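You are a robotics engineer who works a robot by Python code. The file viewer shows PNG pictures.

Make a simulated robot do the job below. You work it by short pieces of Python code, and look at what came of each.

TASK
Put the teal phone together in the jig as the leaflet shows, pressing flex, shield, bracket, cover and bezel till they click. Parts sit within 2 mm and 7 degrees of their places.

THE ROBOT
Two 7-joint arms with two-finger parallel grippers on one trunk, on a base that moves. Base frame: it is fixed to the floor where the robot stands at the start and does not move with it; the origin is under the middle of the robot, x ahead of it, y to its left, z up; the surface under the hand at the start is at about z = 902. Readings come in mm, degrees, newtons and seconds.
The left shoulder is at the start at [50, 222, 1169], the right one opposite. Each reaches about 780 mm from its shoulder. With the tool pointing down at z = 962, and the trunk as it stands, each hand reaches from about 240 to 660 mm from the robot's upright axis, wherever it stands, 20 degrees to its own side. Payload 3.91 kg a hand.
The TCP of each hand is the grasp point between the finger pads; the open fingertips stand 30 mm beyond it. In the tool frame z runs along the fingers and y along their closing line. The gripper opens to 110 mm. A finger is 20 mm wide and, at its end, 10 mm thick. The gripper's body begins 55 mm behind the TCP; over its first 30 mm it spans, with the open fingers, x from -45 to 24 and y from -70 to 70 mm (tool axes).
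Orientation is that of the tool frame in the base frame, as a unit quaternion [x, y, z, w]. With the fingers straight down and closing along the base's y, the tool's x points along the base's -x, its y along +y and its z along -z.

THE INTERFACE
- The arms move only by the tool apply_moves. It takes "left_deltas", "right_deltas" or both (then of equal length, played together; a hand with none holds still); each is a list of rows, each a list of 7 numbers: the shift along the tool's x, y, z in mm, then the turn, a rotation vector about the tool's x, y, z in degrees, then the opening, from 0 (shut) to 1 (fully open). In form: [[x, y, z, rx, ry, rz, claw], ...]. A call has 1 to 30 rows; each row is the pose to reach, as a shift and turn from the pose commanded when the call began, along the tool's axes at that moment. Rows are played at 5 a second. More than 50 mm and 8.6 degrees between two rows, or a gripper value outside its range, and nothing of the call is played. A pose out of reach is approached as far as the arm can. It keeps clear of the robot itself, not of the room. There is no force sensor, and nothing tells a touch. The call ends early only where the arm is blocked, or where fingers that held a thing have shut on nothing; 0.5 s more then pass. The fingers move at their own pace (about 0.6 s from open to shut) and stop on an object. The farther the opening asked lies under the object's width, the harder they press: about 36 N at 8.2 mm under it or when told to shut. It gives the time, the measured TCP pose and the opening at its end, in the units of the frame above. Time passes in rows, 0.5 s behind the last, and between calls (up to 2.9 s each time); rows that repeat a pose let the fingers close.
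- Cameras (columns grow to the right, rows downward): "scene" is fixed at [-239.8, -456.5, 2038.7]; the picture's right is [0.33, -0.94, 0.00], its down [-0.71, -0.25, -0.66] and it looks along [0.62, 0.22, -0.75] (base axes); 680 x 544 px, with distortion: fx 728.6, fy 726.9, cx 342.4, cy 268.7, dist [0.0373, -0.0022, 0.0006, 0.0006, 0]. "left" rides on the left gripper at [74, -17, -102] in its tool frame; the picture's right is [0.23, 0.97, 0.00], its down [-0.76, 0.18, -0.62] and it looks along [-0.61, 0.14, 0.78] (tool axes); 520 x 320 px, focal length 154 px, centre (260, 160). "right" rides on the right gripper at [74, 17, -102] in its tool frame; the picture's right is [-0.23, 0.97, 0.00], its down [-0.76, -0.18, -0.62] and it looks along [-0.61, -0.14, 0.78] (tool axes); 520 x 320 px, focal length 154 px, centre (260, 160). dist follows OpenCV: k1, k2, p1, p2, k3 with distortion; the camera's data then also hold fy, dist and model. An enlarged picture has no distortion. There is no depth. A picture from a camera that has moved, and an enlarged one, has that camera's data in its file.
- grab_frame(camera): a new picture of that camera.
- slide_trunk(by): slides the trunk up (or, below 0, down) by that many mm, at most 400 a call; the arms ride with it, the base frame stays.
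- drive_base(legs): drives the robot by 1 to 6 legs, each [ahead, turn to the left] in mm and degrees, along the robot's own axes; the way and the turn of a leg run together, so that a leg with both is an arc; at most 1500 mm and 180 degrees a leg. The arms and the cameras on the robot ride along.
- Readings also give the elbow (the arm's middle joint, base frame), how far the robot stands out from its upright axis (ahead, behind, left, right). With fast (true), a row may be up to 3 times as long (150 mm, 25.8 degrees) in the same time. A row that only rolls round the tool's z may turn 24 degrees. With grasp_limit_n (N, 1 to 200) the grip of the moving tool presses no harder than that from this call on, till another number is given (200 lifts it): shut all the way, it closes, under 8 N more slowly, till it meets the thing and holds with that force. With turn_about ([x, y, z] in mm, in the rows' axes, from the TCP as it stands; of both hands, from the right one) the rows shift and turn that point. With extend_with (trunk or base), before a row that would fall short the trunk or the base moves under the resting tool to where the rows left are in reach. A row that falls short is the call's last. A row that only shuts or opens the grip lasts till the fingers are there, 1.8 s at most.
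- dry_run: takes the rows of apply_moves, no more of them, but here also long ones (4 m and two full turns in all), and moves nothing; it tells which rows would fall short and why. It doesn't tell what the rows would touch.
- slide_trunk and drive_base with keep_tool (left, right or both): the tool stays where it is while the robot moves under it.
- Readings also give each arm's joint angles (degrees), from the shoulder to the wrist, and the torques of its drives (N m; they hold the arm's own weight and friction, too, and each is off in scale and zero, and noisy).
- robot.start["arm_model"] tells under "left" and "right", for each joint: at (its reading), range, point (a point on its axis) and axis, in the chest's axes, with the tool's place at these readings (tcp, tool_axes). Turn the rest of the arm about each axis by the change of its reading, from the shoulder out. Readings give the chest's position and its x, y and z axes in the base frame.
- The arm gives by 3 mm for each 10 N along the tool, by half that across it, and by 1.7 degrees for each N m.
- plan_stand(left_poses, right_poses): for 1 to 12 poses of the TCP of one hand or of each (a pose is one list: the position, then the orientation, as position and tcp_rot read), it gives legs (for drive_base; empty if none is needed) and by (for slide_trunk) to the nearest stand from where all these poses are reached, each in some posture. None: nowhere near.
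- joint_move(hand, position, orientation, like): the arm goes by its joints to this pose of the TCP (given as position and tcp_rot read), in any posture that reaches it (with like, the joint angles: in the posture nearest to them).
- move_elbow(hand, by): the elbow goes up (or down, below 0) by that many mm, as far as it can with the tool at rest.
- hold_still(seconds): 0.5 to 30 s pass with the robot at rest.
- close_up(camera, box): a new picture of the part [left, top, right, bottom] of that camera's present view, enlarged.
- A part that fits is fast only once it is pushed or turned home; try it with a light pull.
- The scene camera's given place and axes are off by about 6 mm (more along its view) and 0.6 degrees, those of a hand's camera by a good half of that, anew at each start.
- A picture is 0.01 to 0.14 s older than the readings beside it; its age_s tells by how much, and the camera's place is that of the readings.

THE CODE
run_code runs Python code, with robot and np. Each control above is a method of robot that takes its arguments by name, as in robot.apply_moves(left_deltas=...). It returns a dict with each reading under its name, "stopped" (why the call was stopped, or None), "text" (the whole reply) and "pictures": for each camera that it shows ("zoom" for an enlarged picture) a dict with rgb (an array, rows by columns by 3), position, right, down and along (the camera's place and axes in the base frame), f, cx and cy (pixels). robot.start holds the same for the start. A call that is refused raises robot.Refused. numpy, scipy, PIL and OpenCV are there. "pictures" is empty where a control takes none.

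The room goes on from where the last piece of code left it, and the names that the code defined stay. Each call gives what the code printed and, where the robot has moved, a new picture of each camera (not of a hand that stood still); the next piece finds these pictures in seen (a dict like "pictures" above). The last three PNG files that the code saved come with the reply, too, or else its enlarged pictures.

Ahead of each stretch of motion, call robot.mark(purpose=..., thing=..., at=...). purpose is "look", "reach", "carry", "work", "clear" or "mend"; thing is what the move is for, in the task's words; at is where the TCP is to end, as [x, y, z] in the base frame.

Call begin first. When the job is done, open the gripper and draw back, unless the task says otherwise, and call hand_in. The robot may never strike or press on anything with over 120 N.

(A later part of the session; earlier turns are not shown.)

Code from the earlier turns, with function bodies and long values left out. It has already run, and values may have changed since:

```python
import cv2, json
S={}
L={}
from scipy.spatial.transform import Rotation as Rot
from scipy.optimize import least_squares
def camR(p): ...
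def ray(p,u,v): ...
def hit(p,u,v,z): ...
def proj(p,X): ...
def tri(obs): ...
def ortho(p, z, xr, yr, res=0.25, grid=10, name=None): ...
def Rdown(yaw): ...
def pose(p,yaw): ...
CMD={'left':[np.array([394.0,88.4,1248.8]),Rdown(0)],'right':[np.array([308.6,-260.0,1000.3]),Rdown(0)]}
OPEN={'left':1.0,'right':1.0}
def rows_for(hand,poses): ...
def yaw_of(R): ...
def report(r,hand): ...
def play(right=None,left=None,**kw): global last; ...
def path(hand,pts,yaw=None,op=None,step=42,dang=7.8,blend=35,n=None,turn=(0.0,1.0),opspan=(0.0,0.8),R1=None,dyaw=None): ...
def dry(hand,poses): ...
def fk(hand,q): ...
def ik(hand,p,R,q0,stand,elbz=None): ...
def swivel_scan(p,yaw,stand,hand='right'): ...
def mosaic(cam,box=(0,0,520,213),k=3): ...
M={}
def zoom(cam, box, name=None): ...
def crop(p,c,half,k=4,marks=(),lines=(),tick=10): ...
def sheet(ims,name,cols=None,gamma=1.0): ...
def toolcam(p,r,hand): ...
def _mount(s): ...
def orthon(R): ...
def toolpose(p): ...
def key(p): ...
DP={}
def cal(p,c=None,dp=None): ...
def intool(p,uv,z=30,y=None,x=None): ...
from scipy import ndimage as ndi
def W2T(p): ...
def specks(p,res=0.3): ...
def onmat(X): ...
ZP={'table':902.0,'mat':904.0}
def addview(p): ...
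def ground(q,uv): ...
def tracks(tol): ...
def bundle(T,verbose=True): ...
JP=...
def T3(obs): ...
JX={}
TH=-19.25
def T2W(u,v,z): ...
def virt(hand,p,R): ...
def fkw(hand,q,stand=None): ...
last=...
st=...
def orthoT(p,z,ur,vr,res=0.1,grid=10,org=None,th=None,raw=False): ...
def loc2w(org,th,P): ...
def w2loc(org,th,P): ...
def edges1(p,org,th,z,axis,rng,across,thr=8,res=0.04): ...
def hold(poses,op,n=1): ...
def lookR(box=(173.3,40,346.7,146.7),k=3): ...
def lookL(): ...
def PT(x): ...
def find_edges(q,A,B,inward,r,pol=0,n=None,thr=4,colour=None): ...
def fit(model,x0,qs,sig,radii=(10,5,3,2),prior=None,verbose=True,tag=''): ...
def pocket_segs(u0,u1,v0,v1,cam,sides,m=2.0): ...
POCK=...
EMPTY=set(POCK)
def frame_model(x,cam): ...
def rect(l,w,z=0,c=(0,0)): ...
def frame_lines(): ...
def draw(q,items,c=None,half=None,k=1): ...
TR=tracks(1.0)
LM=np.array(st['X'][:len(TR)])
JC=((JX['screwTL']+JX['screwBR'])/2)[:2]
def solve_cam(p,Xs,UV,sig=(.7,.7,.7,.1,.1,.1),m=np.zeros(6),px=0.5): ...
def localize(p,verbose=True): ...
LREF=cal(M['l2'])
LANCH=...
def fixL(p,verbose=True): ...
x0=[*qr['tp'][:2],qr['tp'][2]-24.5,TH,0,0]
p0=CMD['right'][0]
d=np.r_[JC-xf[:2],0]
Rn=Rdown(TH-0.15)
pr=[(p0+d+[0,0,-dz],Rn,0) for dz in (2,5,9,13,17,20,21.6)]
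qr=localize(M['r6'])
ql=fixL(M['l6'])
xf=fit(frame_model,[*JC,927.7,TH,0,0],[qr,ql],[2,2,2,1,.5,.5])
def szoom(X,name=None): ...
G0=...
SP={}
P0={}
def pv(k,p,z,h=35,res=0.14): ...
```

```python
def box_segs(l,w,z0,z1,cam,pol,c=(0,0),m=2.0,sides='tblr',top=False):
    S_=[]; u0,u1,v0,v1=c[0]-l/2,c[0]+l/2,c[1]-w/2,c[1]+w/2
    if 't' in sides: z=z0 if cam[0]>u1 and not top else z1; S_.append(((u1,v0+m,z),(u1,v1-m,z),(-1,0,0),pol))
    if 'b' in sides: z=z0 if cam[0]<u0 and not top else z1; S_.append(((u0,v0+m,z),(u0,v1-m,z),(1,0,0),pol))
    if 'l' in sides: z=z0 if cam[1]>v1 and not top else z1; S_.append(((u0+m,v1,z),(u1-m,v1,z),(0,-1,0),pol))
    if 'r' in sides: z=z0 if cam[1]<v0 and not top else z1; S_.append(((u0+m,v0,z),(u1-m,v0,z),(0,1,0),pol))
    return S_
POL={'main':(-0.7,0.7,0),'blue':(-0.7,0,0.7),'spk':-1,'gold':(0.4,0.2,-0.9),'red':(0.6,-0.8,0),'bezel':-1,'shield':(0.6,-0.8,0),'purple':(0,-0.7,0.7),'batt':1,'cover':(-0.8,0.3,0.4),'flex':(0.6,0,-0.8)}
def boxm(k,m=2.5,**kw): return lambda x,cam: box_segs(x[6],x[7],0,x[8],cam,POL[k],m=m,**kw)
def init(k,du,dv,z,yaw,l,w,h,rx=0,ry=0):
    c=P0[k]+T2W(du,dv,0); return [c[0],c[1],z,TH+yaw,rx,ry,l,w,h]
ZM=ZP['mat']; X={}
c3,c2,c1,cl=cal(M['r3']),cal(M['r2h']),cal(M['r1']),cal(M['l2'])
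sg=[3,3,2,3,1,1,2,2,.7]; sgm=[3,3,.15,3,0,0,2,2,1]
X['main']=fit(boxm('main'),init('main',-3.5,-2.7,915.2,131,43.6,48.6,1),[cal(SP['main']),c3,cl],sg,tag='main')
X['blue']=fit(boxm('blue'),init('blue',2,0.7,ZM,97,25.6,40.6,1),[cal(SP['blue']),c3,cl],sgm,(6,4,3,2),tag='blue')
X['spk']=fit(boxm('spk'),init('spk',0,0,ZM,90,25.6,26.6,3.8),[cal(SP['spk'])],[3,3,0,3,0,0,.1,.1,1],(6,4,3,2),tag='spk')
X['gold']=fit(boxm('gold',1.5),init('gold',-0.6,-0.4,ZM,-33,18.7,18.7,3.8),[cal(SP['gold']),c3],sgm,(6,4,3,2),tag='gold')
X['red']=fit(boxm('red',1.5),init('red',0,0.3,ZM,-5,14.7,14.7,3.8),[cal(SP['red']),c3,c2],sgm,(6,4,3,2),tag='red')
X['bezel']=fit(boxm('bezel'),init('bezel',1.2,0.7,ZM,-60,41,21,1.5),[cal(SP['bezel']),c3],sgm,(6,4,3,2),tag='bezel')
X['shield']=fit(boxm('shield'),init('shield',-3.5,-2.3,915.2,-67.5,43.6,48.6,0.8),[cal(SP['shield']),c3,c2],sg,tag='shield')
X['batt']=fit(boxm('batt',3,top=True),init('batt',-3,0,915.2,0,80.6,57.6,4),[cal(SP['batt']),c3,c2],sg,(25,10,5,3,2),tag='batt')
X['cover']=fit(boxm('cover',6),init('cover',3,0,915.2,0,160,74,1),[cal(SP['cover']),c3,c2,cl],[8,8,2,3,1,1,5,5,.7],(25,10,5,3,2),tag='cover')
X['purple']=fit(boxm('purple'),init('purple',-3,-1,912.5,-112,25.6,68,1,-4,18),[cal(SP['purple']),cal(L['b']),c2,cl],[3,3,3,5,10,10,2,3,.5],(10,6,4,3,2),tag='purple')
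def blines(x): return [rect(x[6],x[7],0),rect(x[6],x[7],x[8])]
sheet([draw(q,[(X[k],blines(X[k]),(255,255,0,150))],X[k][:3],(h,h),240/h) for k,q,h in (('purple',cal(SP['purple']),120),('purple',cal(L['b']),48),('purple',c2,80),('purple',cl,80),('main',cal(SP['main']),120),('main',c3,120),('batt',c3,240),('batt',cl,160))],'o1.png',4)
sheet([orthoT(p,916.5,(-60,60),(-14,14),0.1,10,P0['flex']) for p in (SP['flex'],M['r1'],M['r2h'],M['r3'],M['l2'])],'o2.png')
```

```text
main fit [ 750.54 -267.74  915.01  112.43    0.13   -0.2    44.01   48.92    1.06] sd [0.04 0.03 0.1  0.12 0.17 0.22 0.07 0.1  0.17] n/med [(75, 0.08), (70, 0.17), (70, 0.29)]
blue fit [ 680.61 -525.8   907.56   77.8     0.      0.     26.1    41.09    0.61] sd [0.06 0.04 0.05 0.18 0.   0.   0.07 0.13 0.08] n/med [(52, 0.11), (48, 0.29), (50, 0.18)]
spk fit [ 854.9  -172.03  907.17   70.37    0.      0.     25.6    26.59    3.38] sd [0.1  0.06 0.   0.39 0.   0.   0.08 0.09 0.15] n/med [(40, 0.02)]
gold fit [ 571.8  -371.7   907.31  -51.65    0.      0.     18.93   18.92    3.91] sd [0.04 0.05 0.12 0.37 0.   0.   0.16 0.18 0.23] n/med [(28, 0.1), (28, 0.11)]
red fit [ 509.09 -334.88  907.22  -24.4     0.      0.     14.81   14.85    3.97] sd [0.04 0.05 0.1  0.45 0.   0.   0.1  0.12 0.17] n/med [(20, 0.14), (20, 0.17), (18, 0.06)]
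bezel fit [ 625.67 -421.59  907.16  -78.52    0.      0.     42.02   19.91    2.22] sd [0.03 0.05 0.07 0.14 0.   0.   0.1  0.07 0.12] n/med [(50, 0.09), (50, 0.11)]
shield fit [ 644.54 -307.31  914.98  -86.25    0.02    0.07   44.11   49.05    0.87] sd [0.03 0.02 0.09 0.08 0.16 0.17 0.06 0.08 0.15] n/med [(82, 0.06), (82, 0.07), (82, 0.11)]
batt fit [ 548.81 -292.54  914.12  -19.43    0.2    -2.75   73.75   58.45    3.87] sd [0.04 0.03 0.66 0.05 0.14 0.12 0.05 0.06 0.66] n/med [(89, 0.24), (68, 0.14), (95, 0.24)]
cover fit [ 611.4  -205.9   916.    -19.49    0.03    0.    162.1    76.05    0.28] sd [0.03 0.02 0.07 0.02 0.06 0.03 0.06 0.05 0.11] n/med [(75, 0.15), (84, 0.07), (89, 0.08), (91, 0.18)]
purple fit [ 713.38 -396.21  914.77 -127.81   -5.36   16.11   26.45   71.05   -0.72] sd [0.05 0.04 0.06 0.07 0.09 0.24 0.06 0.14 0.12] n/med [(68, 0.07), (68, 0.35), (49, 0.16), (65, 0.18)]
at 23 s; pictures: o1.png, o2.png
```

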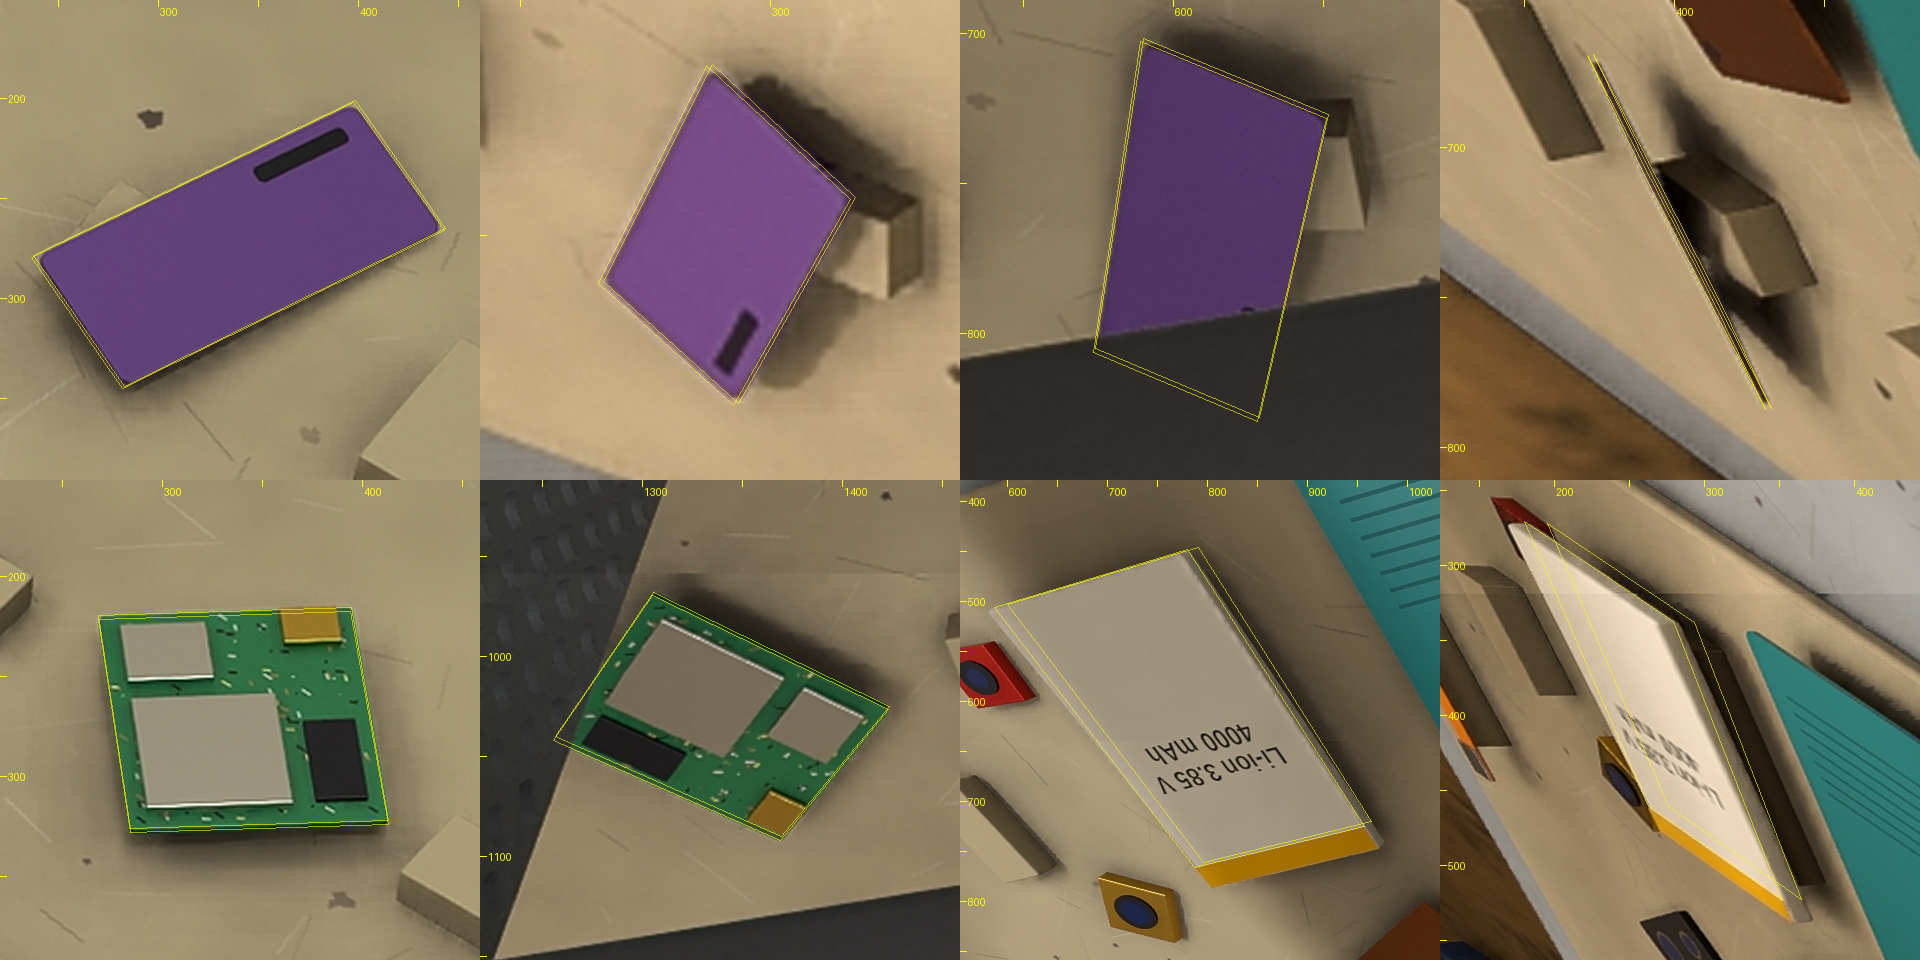

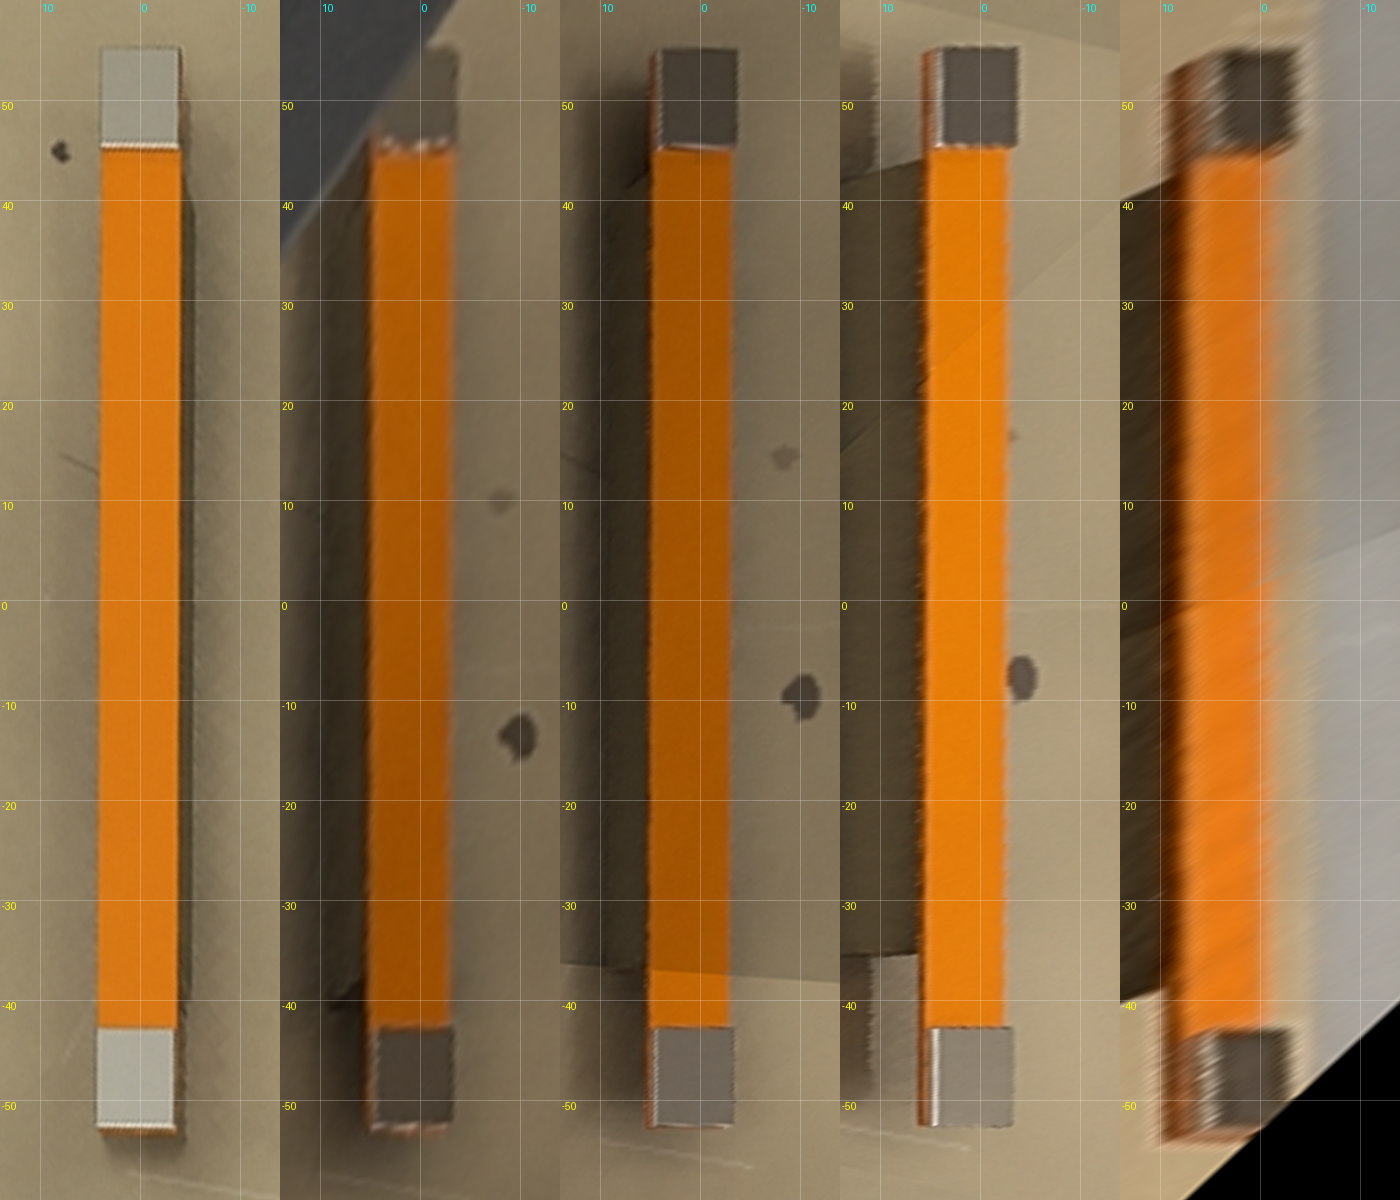

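```python
DIM={'main':(44,49,1.0),'blue':(26,41,1.0),'spk':(26,27,3.5),'gold':(19,19,4),'red':(15,15,4),'bezel':(42,20,2),'shield':(44,49,0.8),'batt':(81,58,4),'cover':(162,76,0.8),'purple':(26,71,0.8),'flex':(108,8,0.8)}
def mark(purpose,thing,at): robot.mark(purpose=purpose,thing=thing,at=[round(float(v),1) for v in at])
def release(op,thing,up=32,nopen=1):
    p,R=CMD['right']; mark('clear',thing,p+[0,0,up])
    return play(right=[(p,R,op/110)]*nopen+[(p+[0,0,up*f],R,op/110) for f in (0.12,0.5,1.0)])
def go(pts,R1,op=None,dang=12,**kw):
    for dg in (dang,7.8):
        pr=path('right',pts,R1=R1,op=op,dang=dg,**kw)
        t=robot.dry_run(right_deltas=rows_for('right',pr))['text']
        if 'short' in t: raise Exception(t)
        try: return play(right=pr)
        except robot.Refused as ex: print('refused',ex)
def grip_point(k,dx=0,dy=0,dz=0):
    R,t=PT(X[k]); return R@np.array([dx,dy,dz])+t
release(88,'phone frame',up=34)
M['r7']=lookR((86.7,0,433.3,213),3); M['l7']=lookL()
qr=localize(M['r7']); ql=fixL(M['l7'])
XF=fit(frame_model,[*JC,928,TH,0,0],[qr,ql],[2,2,2,1,.5,.5]); print(w2loc(JC,TH,XF[:3]))
g=grip_point('main',-3,0,-0.5)+[0,0,30]; print(g)
mark('reach','main board',g)
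go([T2W(555,120,1010),g+[0,0,60],g+[0,0,14]],Rdown(X['main'][3]),op=60,turn=(0,0.88),blend=45)
M['r8']=lookR((86.7,0,433.3,213),3); qr=localize(M['r8'])
sheet([draw(qr,[(X['main'],blines(X['main']),(255,255,0,150))])],'z1.png')
```

```text
right t 24.1 pos [557.6 128.4 984.3] cmd [559.03 127.49 985.4 ] yaw -19.34 (cmd -19.40) tilt [-0.11  0.02] w 88.8 stop None
   q [99.9, -10.6, -100.7, 72.0, 103.3, -81.3, 102.3] tau [11.89, 0.97, 5.21, -1.31, 0.01, -0.03, -0.01] elb [503.6, -152.6, 1214.3]
cam tool [559.48 127.08 984.36] -19.398969729887455 [-0.06  0.1 ]
localized 8 px 0.13 tool [558.72 127.43 985.35] yaw -19.28 tilt [-0.05  0.02] - cmd [-0.31 -0.07 -0.05]
left cam shift [-0.03 -0.16 -0.35] px [[-1.8, -0.2], [-0.6, -0.1], [-0.4, 0.4], [-1.3, 0.9], [-0.6, -0.1], [-0.9, 0.9], [0.0, 0.3], [-0.1, 1.1]]
 fit [558.45 126.7  928.09 -19.18  -0.12   0.04] sd [0.02 0.02 0.03 0.02 0.06 0.03] n/med [(229, 0.14), (189, 0.3)]
[ -0.08   0.38 928.09]
[ 751.68 -270.51  944.5 ]
refused row 3 steps farther than a row can; nothing moved
right t 28.9 pos [ 753.2 -269.9  958.8] cmd [ 751.68 -270.51  958.5 ] yaw 112.59 (cmd 112.43) tilt [0. 0.] w 59.9 stop None
   q [92.3, 34.3, -99.3, 58.8, 95.7, -84.0, -86.2] tau [14.38, 0.31, 4.72, -0.16, -0.11, 0.03, 0.06] elb [485.6, -381.6, 1177.9]
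cam tool [ 753.08 -269.49  958.8 ] 112.56092302451263 [ 0.16 -0.12]
localized 6 px 0.17 tool [ 753.18 -270.74  959.42] yaw 112.64 tilt [ 0.16 -0.08] - cmd [ 1.5  -0.23  0.92]
at 29 s; pictures: scene, right, z1.png
```

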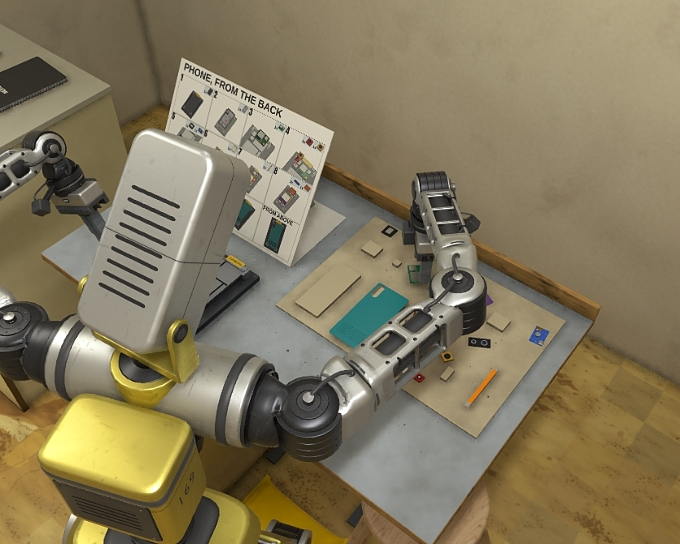

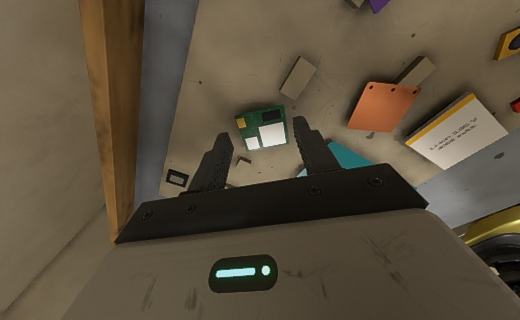

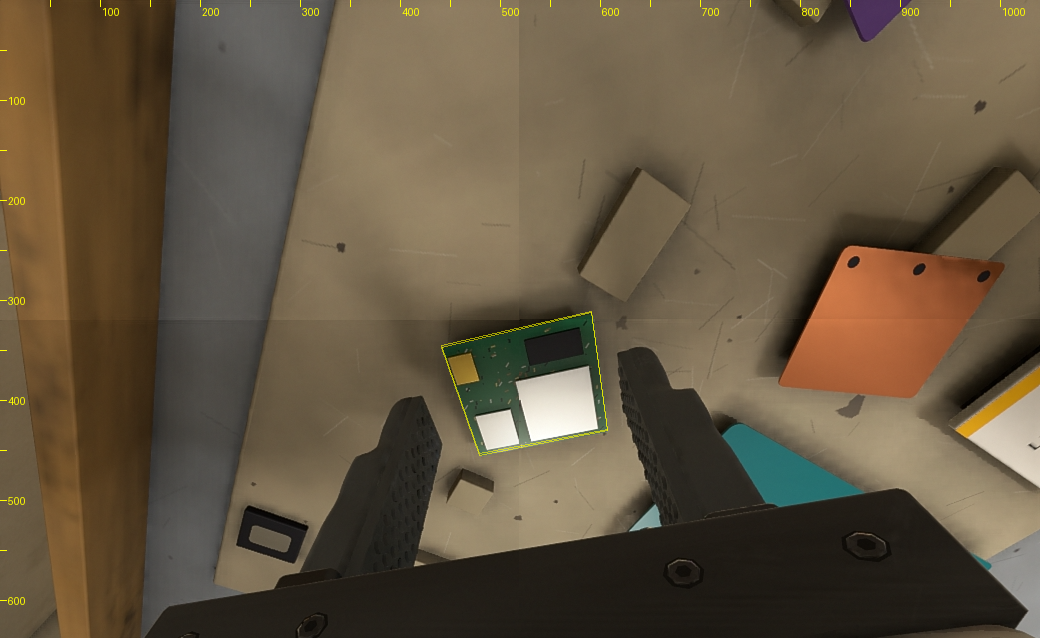

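```python
def go(pts,R1,op=None,dang=8.4,**kw):
    pr=path('right',pts,R1=R1,op=op,dang=dang,**kw)
    t=robot.dry_run(right_deltas=rows_for('right',pr))['text']
    if 'short' in t: raise Exception(t)
    return play(right=pr)
def finger_lines(q,w):
    ls=[]
    for s in (1,-1):
        y=s*(w/2+0.5); h=9.7
        for l in ([(h,y,15),(h,y,30),(-h,y,30),(-h,y,15)],[(h,y,30),(h,y+s*9.5,30),(-h,y+s*9.5,30),(-h,y,30)]): ls.append(np.array(l,float)@q['Rt'].T+q['tp'])
    return (np.zeros(6),ls,(0,255,255,160))
q7=cal(M['r7']); q6=cal(M['r6']); l7=fixL(M['l7'],False); l6=fixL(M['l6'],False)
zz=zoom('right',[212,98,307,156.5]); qz=cal(zz)
def tip(q,w,s): return q['tp']+q['Rt']@[0,s*w/2,28]
sheet([draw(l7,[finger_lines(q7,88.8)],tip(q7,88.8,-1),(60,70),4),draw(l7,[finger_lines(q7,88.8)],tip(q7,88.8,1),(60,70),4),draw(l6,[finger_lines(q6,75.3)],tip(q6,75.3,1),(60,70),4)],'z1.png',gamma=0.7)
sheet([draw(qz,[finger_lines(qz,59.9),(X['main'],blines(X['main']),(255,255,0,150))],k=3)],'z2.png',gamma=0.7)
```

```text
at 29 s; pictures: z1.png, z2.png
```

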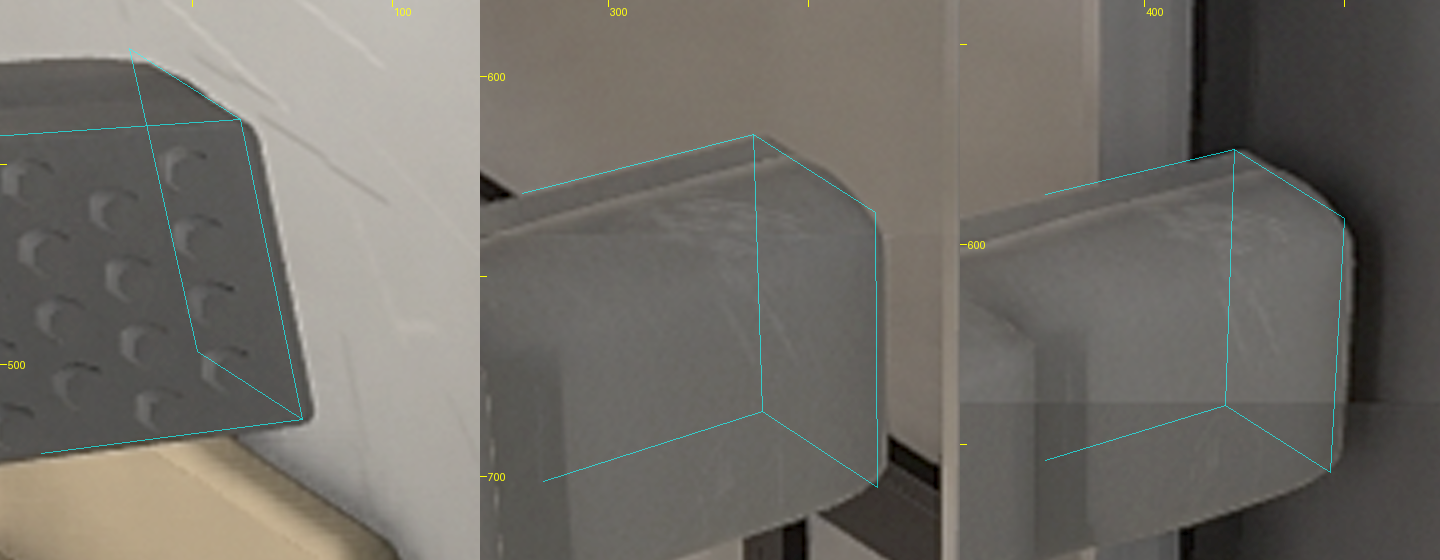

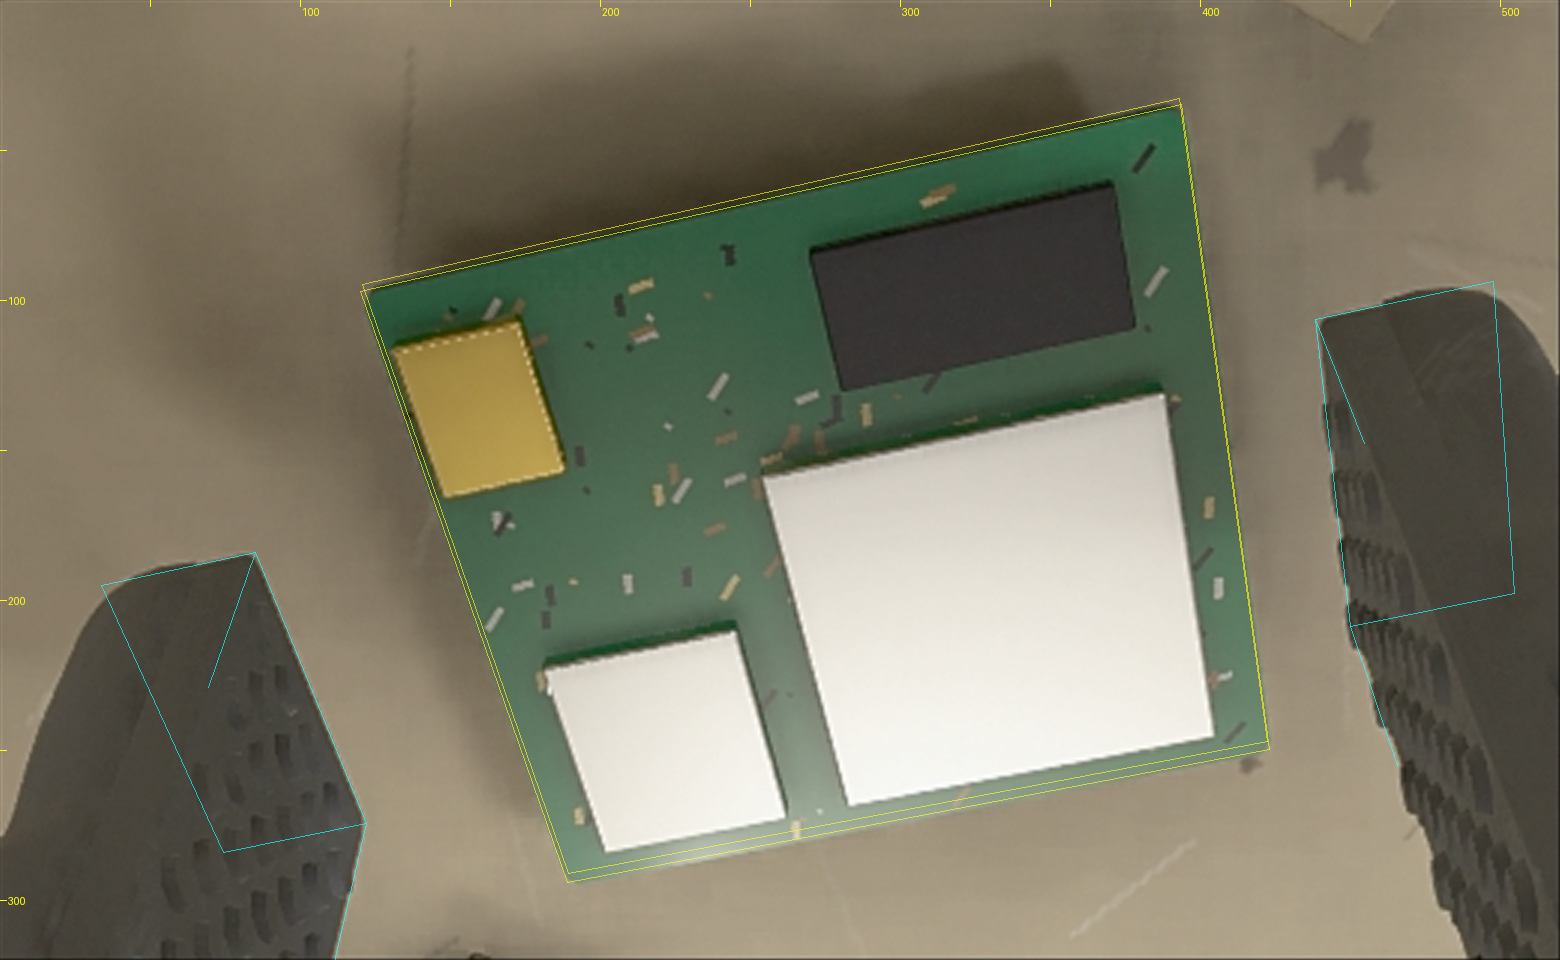

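```python
TOFF=np.array([-0.4,-0.1,0.8])
_cal=cal
def cal(p,c=None,dp=None):
    q=_cal(p,c,dp)
    if p['cam']=='right': q['tp']=q['tp']+q['Rt']@TOFF
    return q
def nudge(dp,dyaw=0,op=None,n=None,lead=0.5,dR=None,extra=(),**kw):
    """shift the commanded pose by dp (world), sideways part first"""
    p,R=CMD['right']; dp=np.array(dp,float); n=n or int(np.clip(np.ceil(np.linalg.norm(dp)/4.0),2,8)); o=OPEN['right']; o1=o if op is None else op/110
    dR=Rot.from_euler('z',dyaw,degrees=True) if dR is None else dR; out=[]
    for i in range(1,n+1):
        t=i/n; s=np.sin(t*np.pi/2)**1.5; f=min(1,t/lead)
        out.append((p+dp*[f,f,s],Rot.from_rotvec(dR.as_rotvec()*f)*R,o+(o1-o)*t))
    for e in extra: out.append((out[-1][0],out[-1][1],e/110))
    return play(right=out,**kw)
def tyaw(q): return yaw_of(Rot.from_matrix(q['Rt']))
def wrap(a): return (a+180)%360-180
def look(): 
    p=mosaic('right',(86.7,0,433.3,213),3); M['r%d'%len(M)]=p; return localize(p)
qr=cal(M['r8']); d=g-qr['tp']; print(d)
nudge(d,wrap(X['main'][3]-tyaw(qr)))
qr=look(); print('err',qr['tp']-g)
```

```text
[ -1.44  -0.18 -14.11]
right t 30.0 pos [ 750.4 -270.2  945.6] cmd [ 750.24 -270.69  944.39] yaw 112.18 (cmd 112.22) tilt [ 0.1  -0.06] w 59.9 stop None
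   q [90.8, 34.5, -99.3, 59.1, 95.0, -82.6, -85.4] tau [13.99, 0.16, 4.72, 0.03, -0.11, 0.05, 0.06] elb [485.2, -382.5, 1166.8]
localized 4 px 0.16 tool [ 751.21 -270.57  944.83] yaw 112.13 tilt [ 0.19 -0.11] - cmd [0.98 0.12 0.44]
err [-0.46 -0.06  0.33]
at 30 s; pictures: scene, right, 212_zoom.png, 213_zoom.png, 214_zoom.png
```

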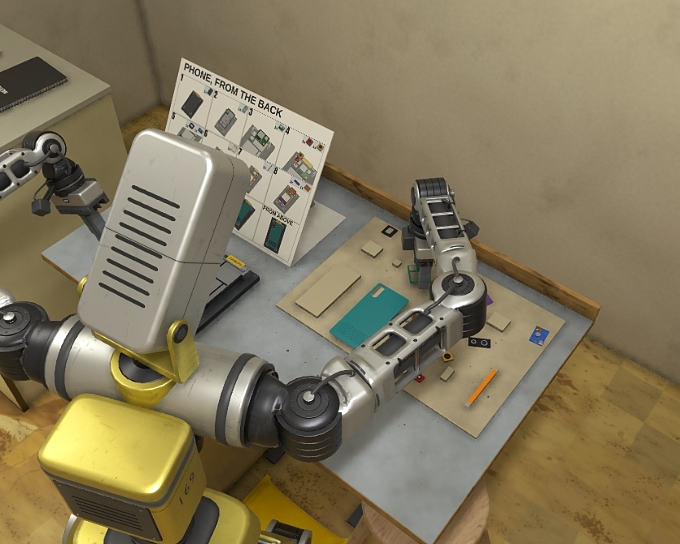

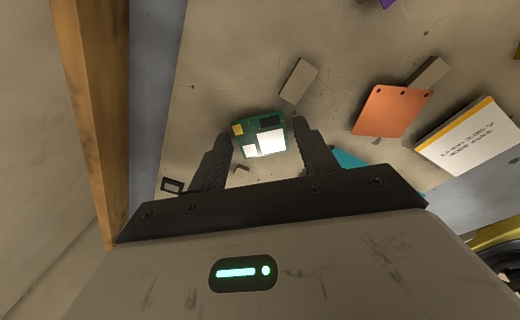

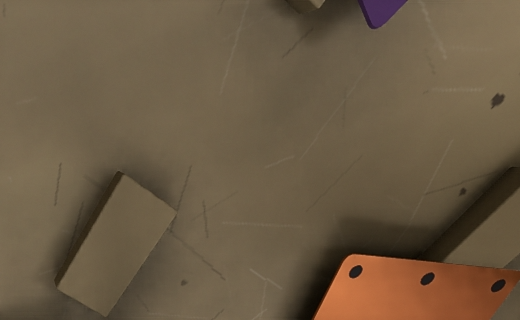

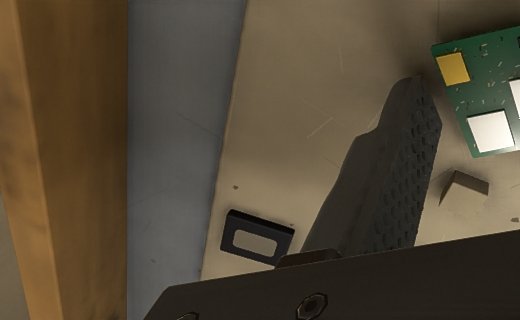

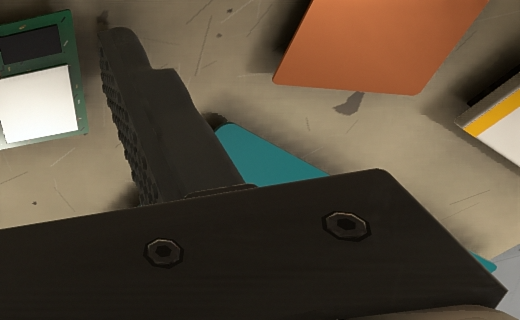

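```python
def gripzoom(): return zoom('right',[212,92,307,150.5])
def inhand(x,q):
    R,t=PT(x); n=q['Rt'].T@R[:,2]
    print('   in hand: underside centre',q['Rt'].T@(t-q['tp'])-[0,0,30],'yaw %.2f'%wrap(x[3]-tyaw(q)),'normal',np.degrees(n[:2]))
qz=cal(zoom('right',[212,100,307,158.5]))
x=fit(boxm('main'),[*X['main'][:4],0,0,*DIM['main']],[qz],[2,2,2,2,0,0,0,0,0]); inhand(x,qz)
p,R=CMD['right']
play(right=[(p+[0.3,0,-0.5],R,54/110),(p+[0.3,0,-0.5],R,0),(p+[0.3,0,-0.5],R,0)],grasp_limit_n=12)
qr=look(); qz=cal(zoom('right',[212,100,307,158.5]))
x=fit(boxm('main'),[*X['main'][:4],0,0,*DIM['main']],[qz],[2,2,2,2,1,1,0,0,0]); inhand(x,qz)
sheet([draw(qz,[finger_lines(qz,last['right_gripper_width']),(x,blines(x),(255,255,0,150))],k=2)],'z2.png',gamma=0.7)
```

```text
fit [ 750.32 -267.44  915.13  112.5     0.      0.     44.     49.      1.  ] sd [0.02 0.05 0.09 0.08 0.   0.   0.   0.   0.  ] n/med [(77, 0.18)]
   in hand: underside centre [-3.32 -0.28 -0.31] yaw 0.37 normal [ 0.17 -0.13]
right t 31.3 pos [ 750.  -269.8  943.4] cmd [ 750.54 -270.69  943.89] yaw 112.18 (cmd 112.22) tilt [ 0.1  -0.06] w 48.4 stop None
   q [90.7, 34.5, -99.3, 59.1, 95.0, -82.5, -85.5] tau [14.24, 0.05, 4.69, -0.31, -0.04, 0.0, 0.02] elb [485.2, -382.5, 1166.8]
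localized 3 px 0.22 tool [ 751.29 -270.62  943.05] yaw 112.05 tilt [ 0.18 -0.02] - cmd [ 0.75  0.07 -0.83]
 fit [ 750.07 -267.56  915.17  112.03   -0.07    0.26   44.     49.      1.  ] sd [0.04 0.09 0.15 0.1  0.3  0.2  0.   0.   0.  ] n/med [(56, 0.1)]
   in hand: underside centre [-3.34  0.06 -2.12] yaw -0.03 normal [-0.18 -0.09]
at 31 s; pictures: scene, right, z2.png
```

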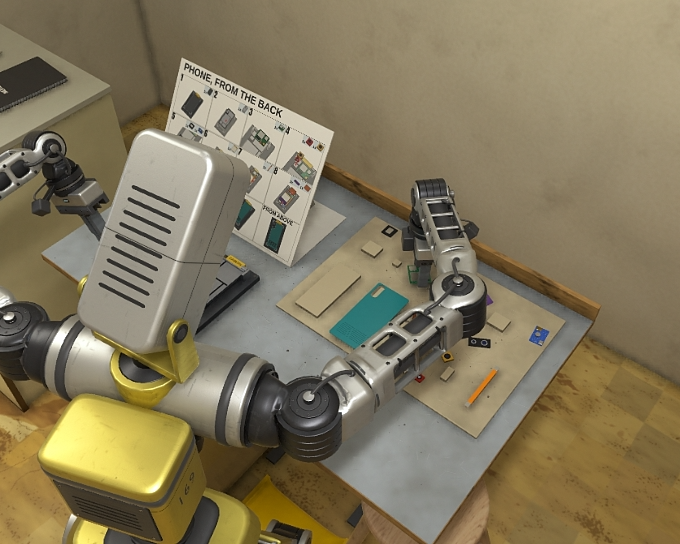

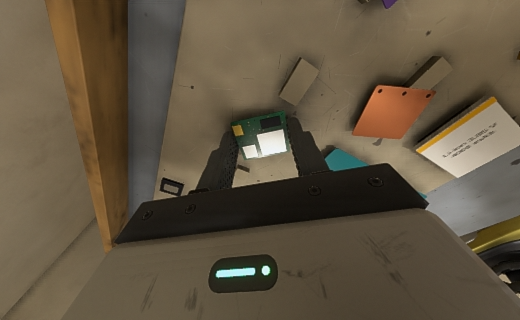

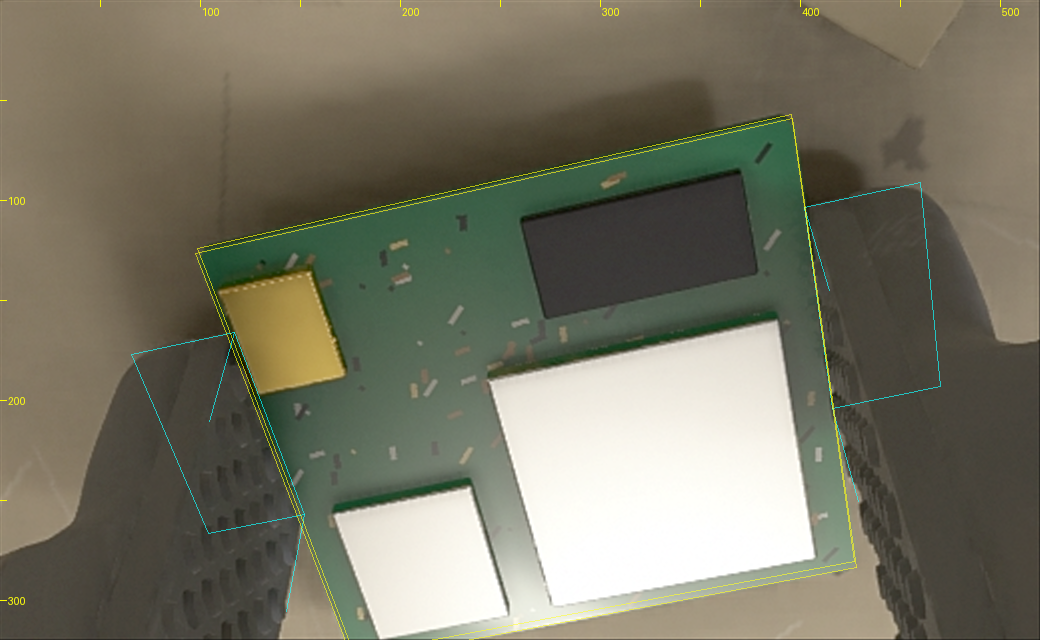

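```python
HAND={}
def store_inhand(k,x,q):
    R,t=PT(x); HAND[k]=(q['Rt'].T@R,q['Rt'].T@(t-q['tp']))
def Fw(u,v,z):
    R,t=PT(XF); return R@np.array([u,v,z],float)+t
def Fl(P):
    R,t=PT(XF); return R.T@(np.asarray(P)-t)
def tool_for(k,u,v,z):
    Rh,th=HAND[k]; Rp=Rot.from_euler('z',XF[3],degrees=True).as_matrix(); Rt=Rp@Rh.T
    return Fw(u,v,z)-Rt@th,Rot.from_matrix(Rt)
def part_from_hand(k,q):
    Rh,th=HAND[k]; R=q['Rt']@Rh; t=q['tp']+q['Rt']@th; yw=np.degrees(np.arctan2(R[1,0],R[0,0]))
    rv=(Rot.from_euler('z',-yw,degrees=True)*Rot.from_matrix(R)).as_rotvec(degrees=True)
    return np.r_[t,yw+rv[2],rv[:2],DIM[k]]
store_inhand('main',x,qz)
tp,Rt=tool_for('main',56.85,-11.35,7.9); print(tp,yaw_of(Rt))
mark('carry','main board',tp)
p=CMD['right'][0]
go([p+[0,0,55],T2W(575,110,1010),tp+[0,0,45],tp+[0,0,7]],Rdown(yaw_of(Rt)),turn=(0.06,0.9),blend=45)
qr=look(); pl_=lookL(); ql=fixL(pl_); qz=cal(zoom('right',[212,104,307,162.5]))
x=fit(boxm('main'),part_from_hand('main',qz),[qz,ql],[1,1,1,1,1,1,0,0,0],(6,4,3,2)); inhand(x,qz); print('in frame',Fl(x[:3]),wrap(x[3]-XF[3]))
sheet([draw(qr,[(XF,frame_lines(),(255,0,0,120)),(x,blines(x),(255,255,0,150))])],'z1.png')
sheet([draw(ql,[(XF,frame_lines(),(255,0,0,120)),(x,blines(x),(255,255,0,150)),finger_lines(qz,48.4)])],'z2.png')
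```

```text
[605.19  98.43 963.84] -19.15337900479377
right t 35.9 pos [605.7  99.2 971.5] cmd [605.19  98.43 970.84] yaw -19.11 (cmd -19.15) tilt [-0.11  0.02] w 48.4 stop None
   q [97.5, -7.2, -102.5, 66.8, 102.5, -80.8, 93.7] tau [12.44, 1.49, 4.77, -0.63, -0.05, 0.07, -0.03] elb [510.0, -171.3, 1204.5]
localized 11 px 0.15 tool [605.27  98.95 971.36] yaw -19.13 tilt [-0.15 -0.12] - cmd [0.09 0.52 0.52]
left cam shift [-0.02 -0.04 -0.48] px [[-2.7, -0.5], [-1.4, -0.2], [-1.1, 0.2], [-2.6, -0.1], [-1.3, -0.0], [-0.5, 0.5], [-1.0, 1.0]]
 fit [608.51  97.76 943.32 -19.22  -0.33   0.38  44.    49.     1.  ] sd [0.03 0.05 0.06 0.09 0.12 0.1  0.   0.   0.  ] n/med [(66, 0.29), (44, 0.36)]
   in hand: underside centre [-3.5   0.01 -1.97] yaw -0.09 normal [-0.28  0.17]
in frame [ 56.78 -10.93  15.25] -0.04224573092915307
at 36 s; pictures: scene, right, z1.png, z2.png
```

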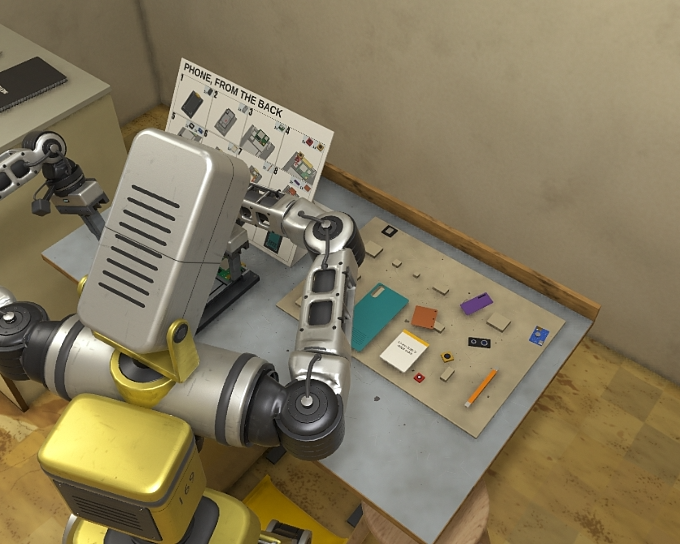

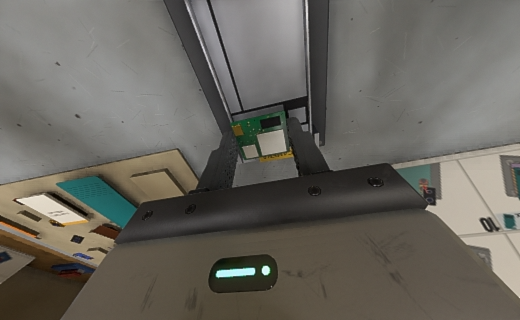

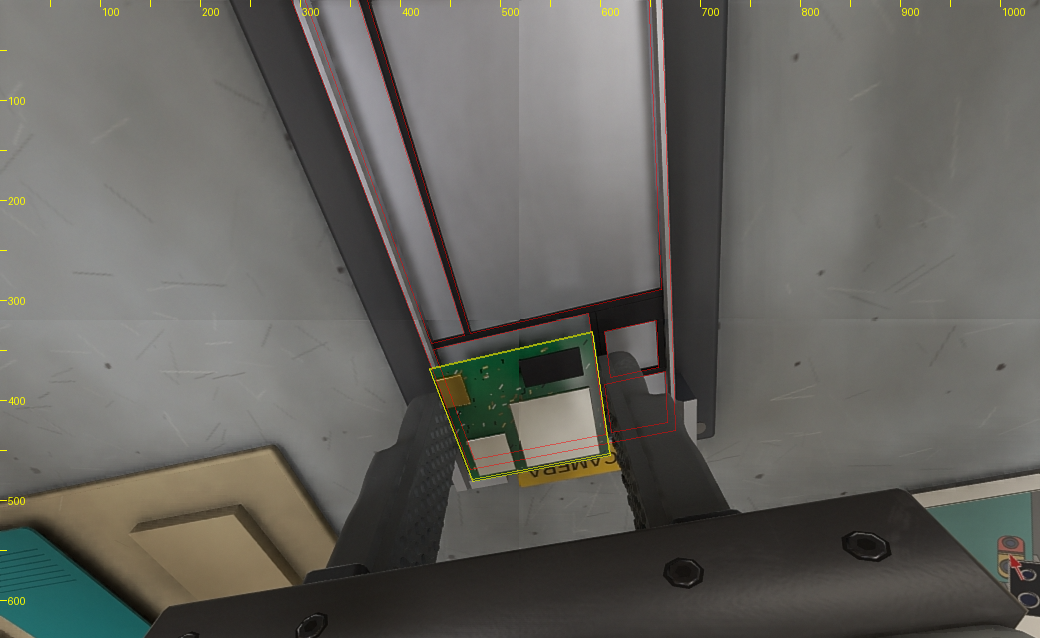

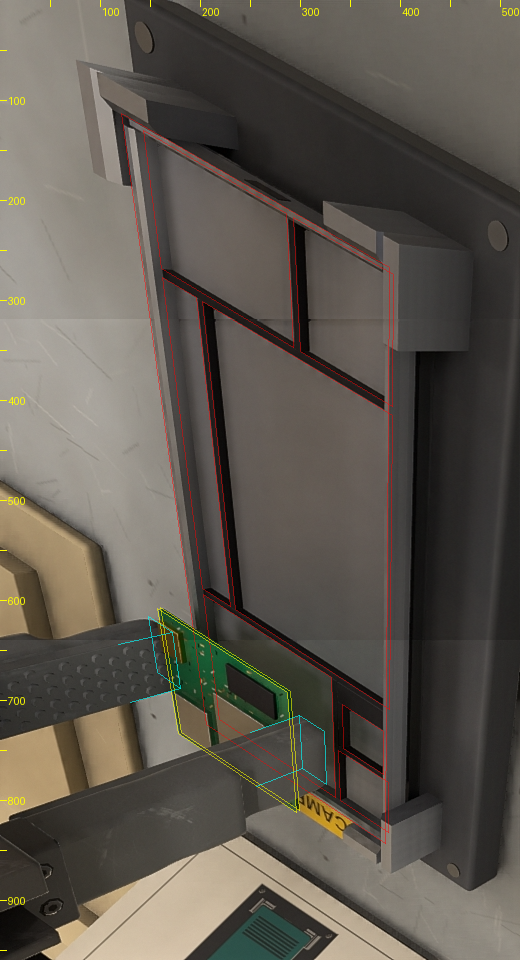

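```python
def over(k,box=(212,100,307,158.5),useL=True,sig=(1,1,1,1,1,1),model=None,show=True):
    global qr,ql,qz,x,pl_
    qr=look(); pl_=lookL(); M['l%d'%len(M)]=pl_; ql=fixL(pl_,False); qz=cal(zoom('right',box))
    x=fit(model or boxm(k,1.5),part_from_hand(k,qz),[qz,ql] if useL else [qz],[*sig,0,0,0],(6,4,3,2)); inhand(x,qz)
    print('   in frame',Fl(x[:3]),'yaw %.2f'%wrap(x[3]-XF[3]),'tips',Fl(qz['tp']+qz['Rt']@[0,0,30]))
    if show:
        it=[(XF,frame_lines(),(255,0,0,110)),(x,blines(x),(255,255,0,130))]
        sheet([draw(qz,it,k=1.6),draw(ql,it+[finger_lines(qz,last['right_gripper_width'])],x[:3],(180,128),2)],'z1.png',gamma=0.8)
    return x
def to_frame(x,u,v,z,**kw): return nudge(Fw(u,v,z)-x[:3],wrap(XF[3]-x[3]),**kw)
to_frame(x,56.85,-11.35,8.0,n=3)
x=over('main',(212,104,307,162.5))
```

```text
right t 36.7 pos [605.2  97.4 963.4] cmd [605.11  97.99 963.59] yaw -19.11 (cmd -19.11) tilt [-0.11  0.02] w 48.4 stop None
   q [96.8, -7.0, -102.9, 66.9, 101.9, -80.2, 93.6] tau [12.47, 0.31, 4.8, -0.97, -0.08, 0.11, 0.04] elb [510.0, -171.3, 1197.7]
localized 9 px 0.09 tool [605.95  97.55 964.18] yaw -19.07 tilt [-0.23 -0.04] - cmd [ 0.84 -0.45  0.59]
 fit [608.89  96.64 936.78 -18.75   0.25   1.    44.    49.     1.  ] sd [0.04 0.04 0.06 0.09 0.12 0.08 0.   0.   0.  ] n/med [(67, 0.17), (46, 0.33)]
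   in hand: underside centre [-3.17  0.16 -2.61] yaw 0.32 normal [-0.8  -0.36]
   in frame [ 57.51 -11.85   8.71] yaw 0.43 tips [ 54.33 -12.01   6.11]
at 37 s; pictures: scene, right, z1.png
```

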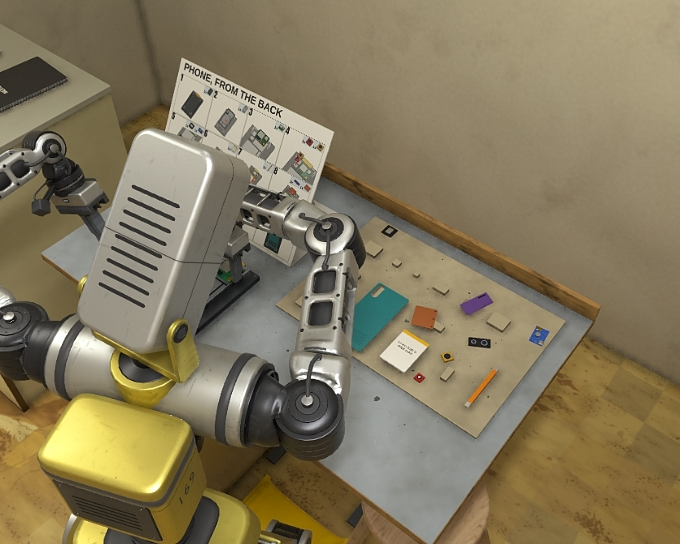

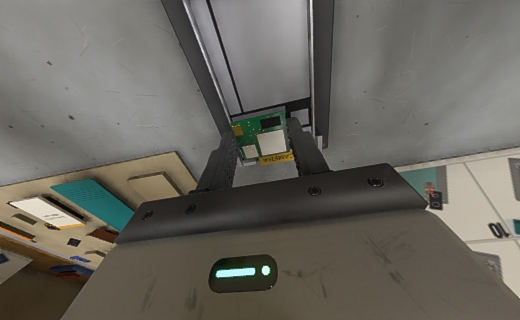

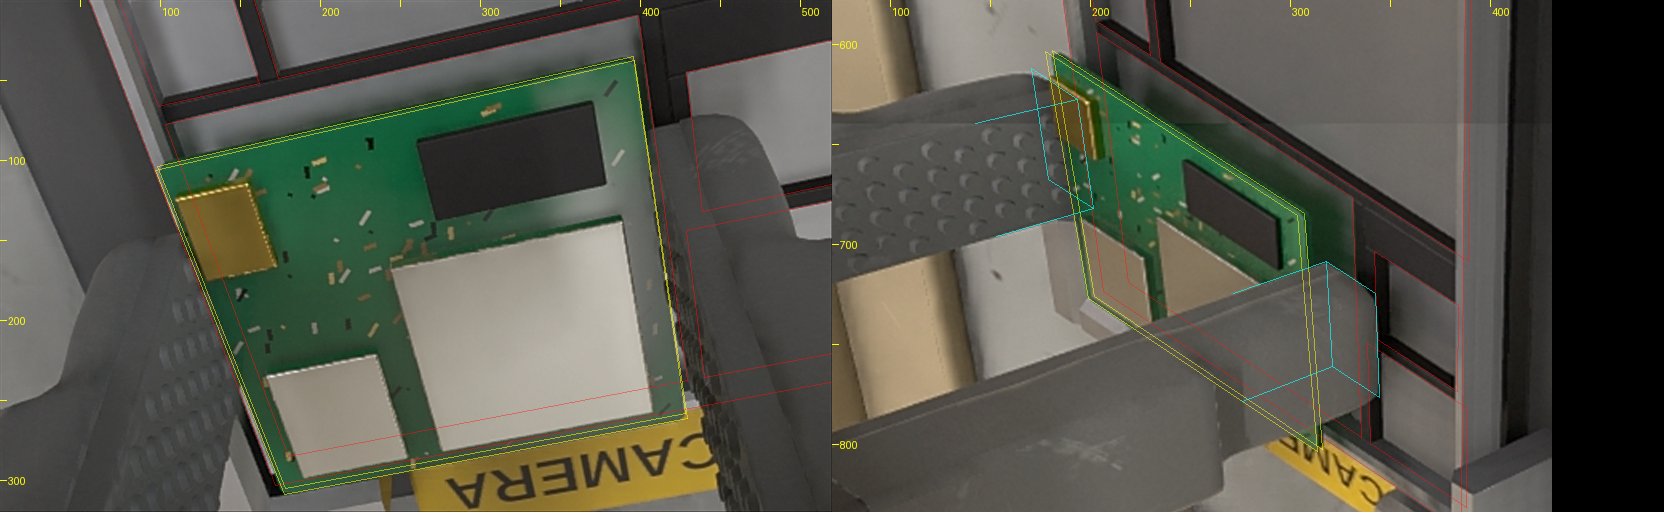

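```python
nudge(T2W(-0.5,0.4,-0.2),n=1)
x=over('main',(212,104,307,162.5),sig=(1,1,.1,.2,.1,.1))
```

```text
right t 37.2 pos [605.2  99.2 963.8] cmd [604.77  98.54 963.39] yaw -19.11 (cmd -19.11) tilt [-0.11  0.02] w 48.4 stop None
   q [96.8, -7.2, -102.9, 66.8, 101.9, -80.3, 93.7] tau [12.39, 0.57, 5.03, -1.02, -0.02, 0.03, 0.04] elb [512.0, -171.5, 1198.6]
localized 9 px 0.12 tool [605.76  98.09 963.9 ] yaw -19.05 tilt [-0.24 -0.03] - cmd [ 0.99 -0.45  0.51]
 fit [608.91  97.08 936.08 -18.96  -0.1    0.54  44.    49.     1.  ] sd [0.03 0.04 0.06 0.07 0.09 0.07 0.   0.   0.  ] n/med [(67, 0.26), (44, 0.95)]
   in hand: underside centre [-3.42  0.13 -2.19] yaw 0.09 normal [-0.33 -0.  ]
   in frame [ 57.39 -11.42   8.01] yaw 0.22 tips [ 53.96 -11.56   5.83]
at 37 s; pictures: scene, z1.png
```

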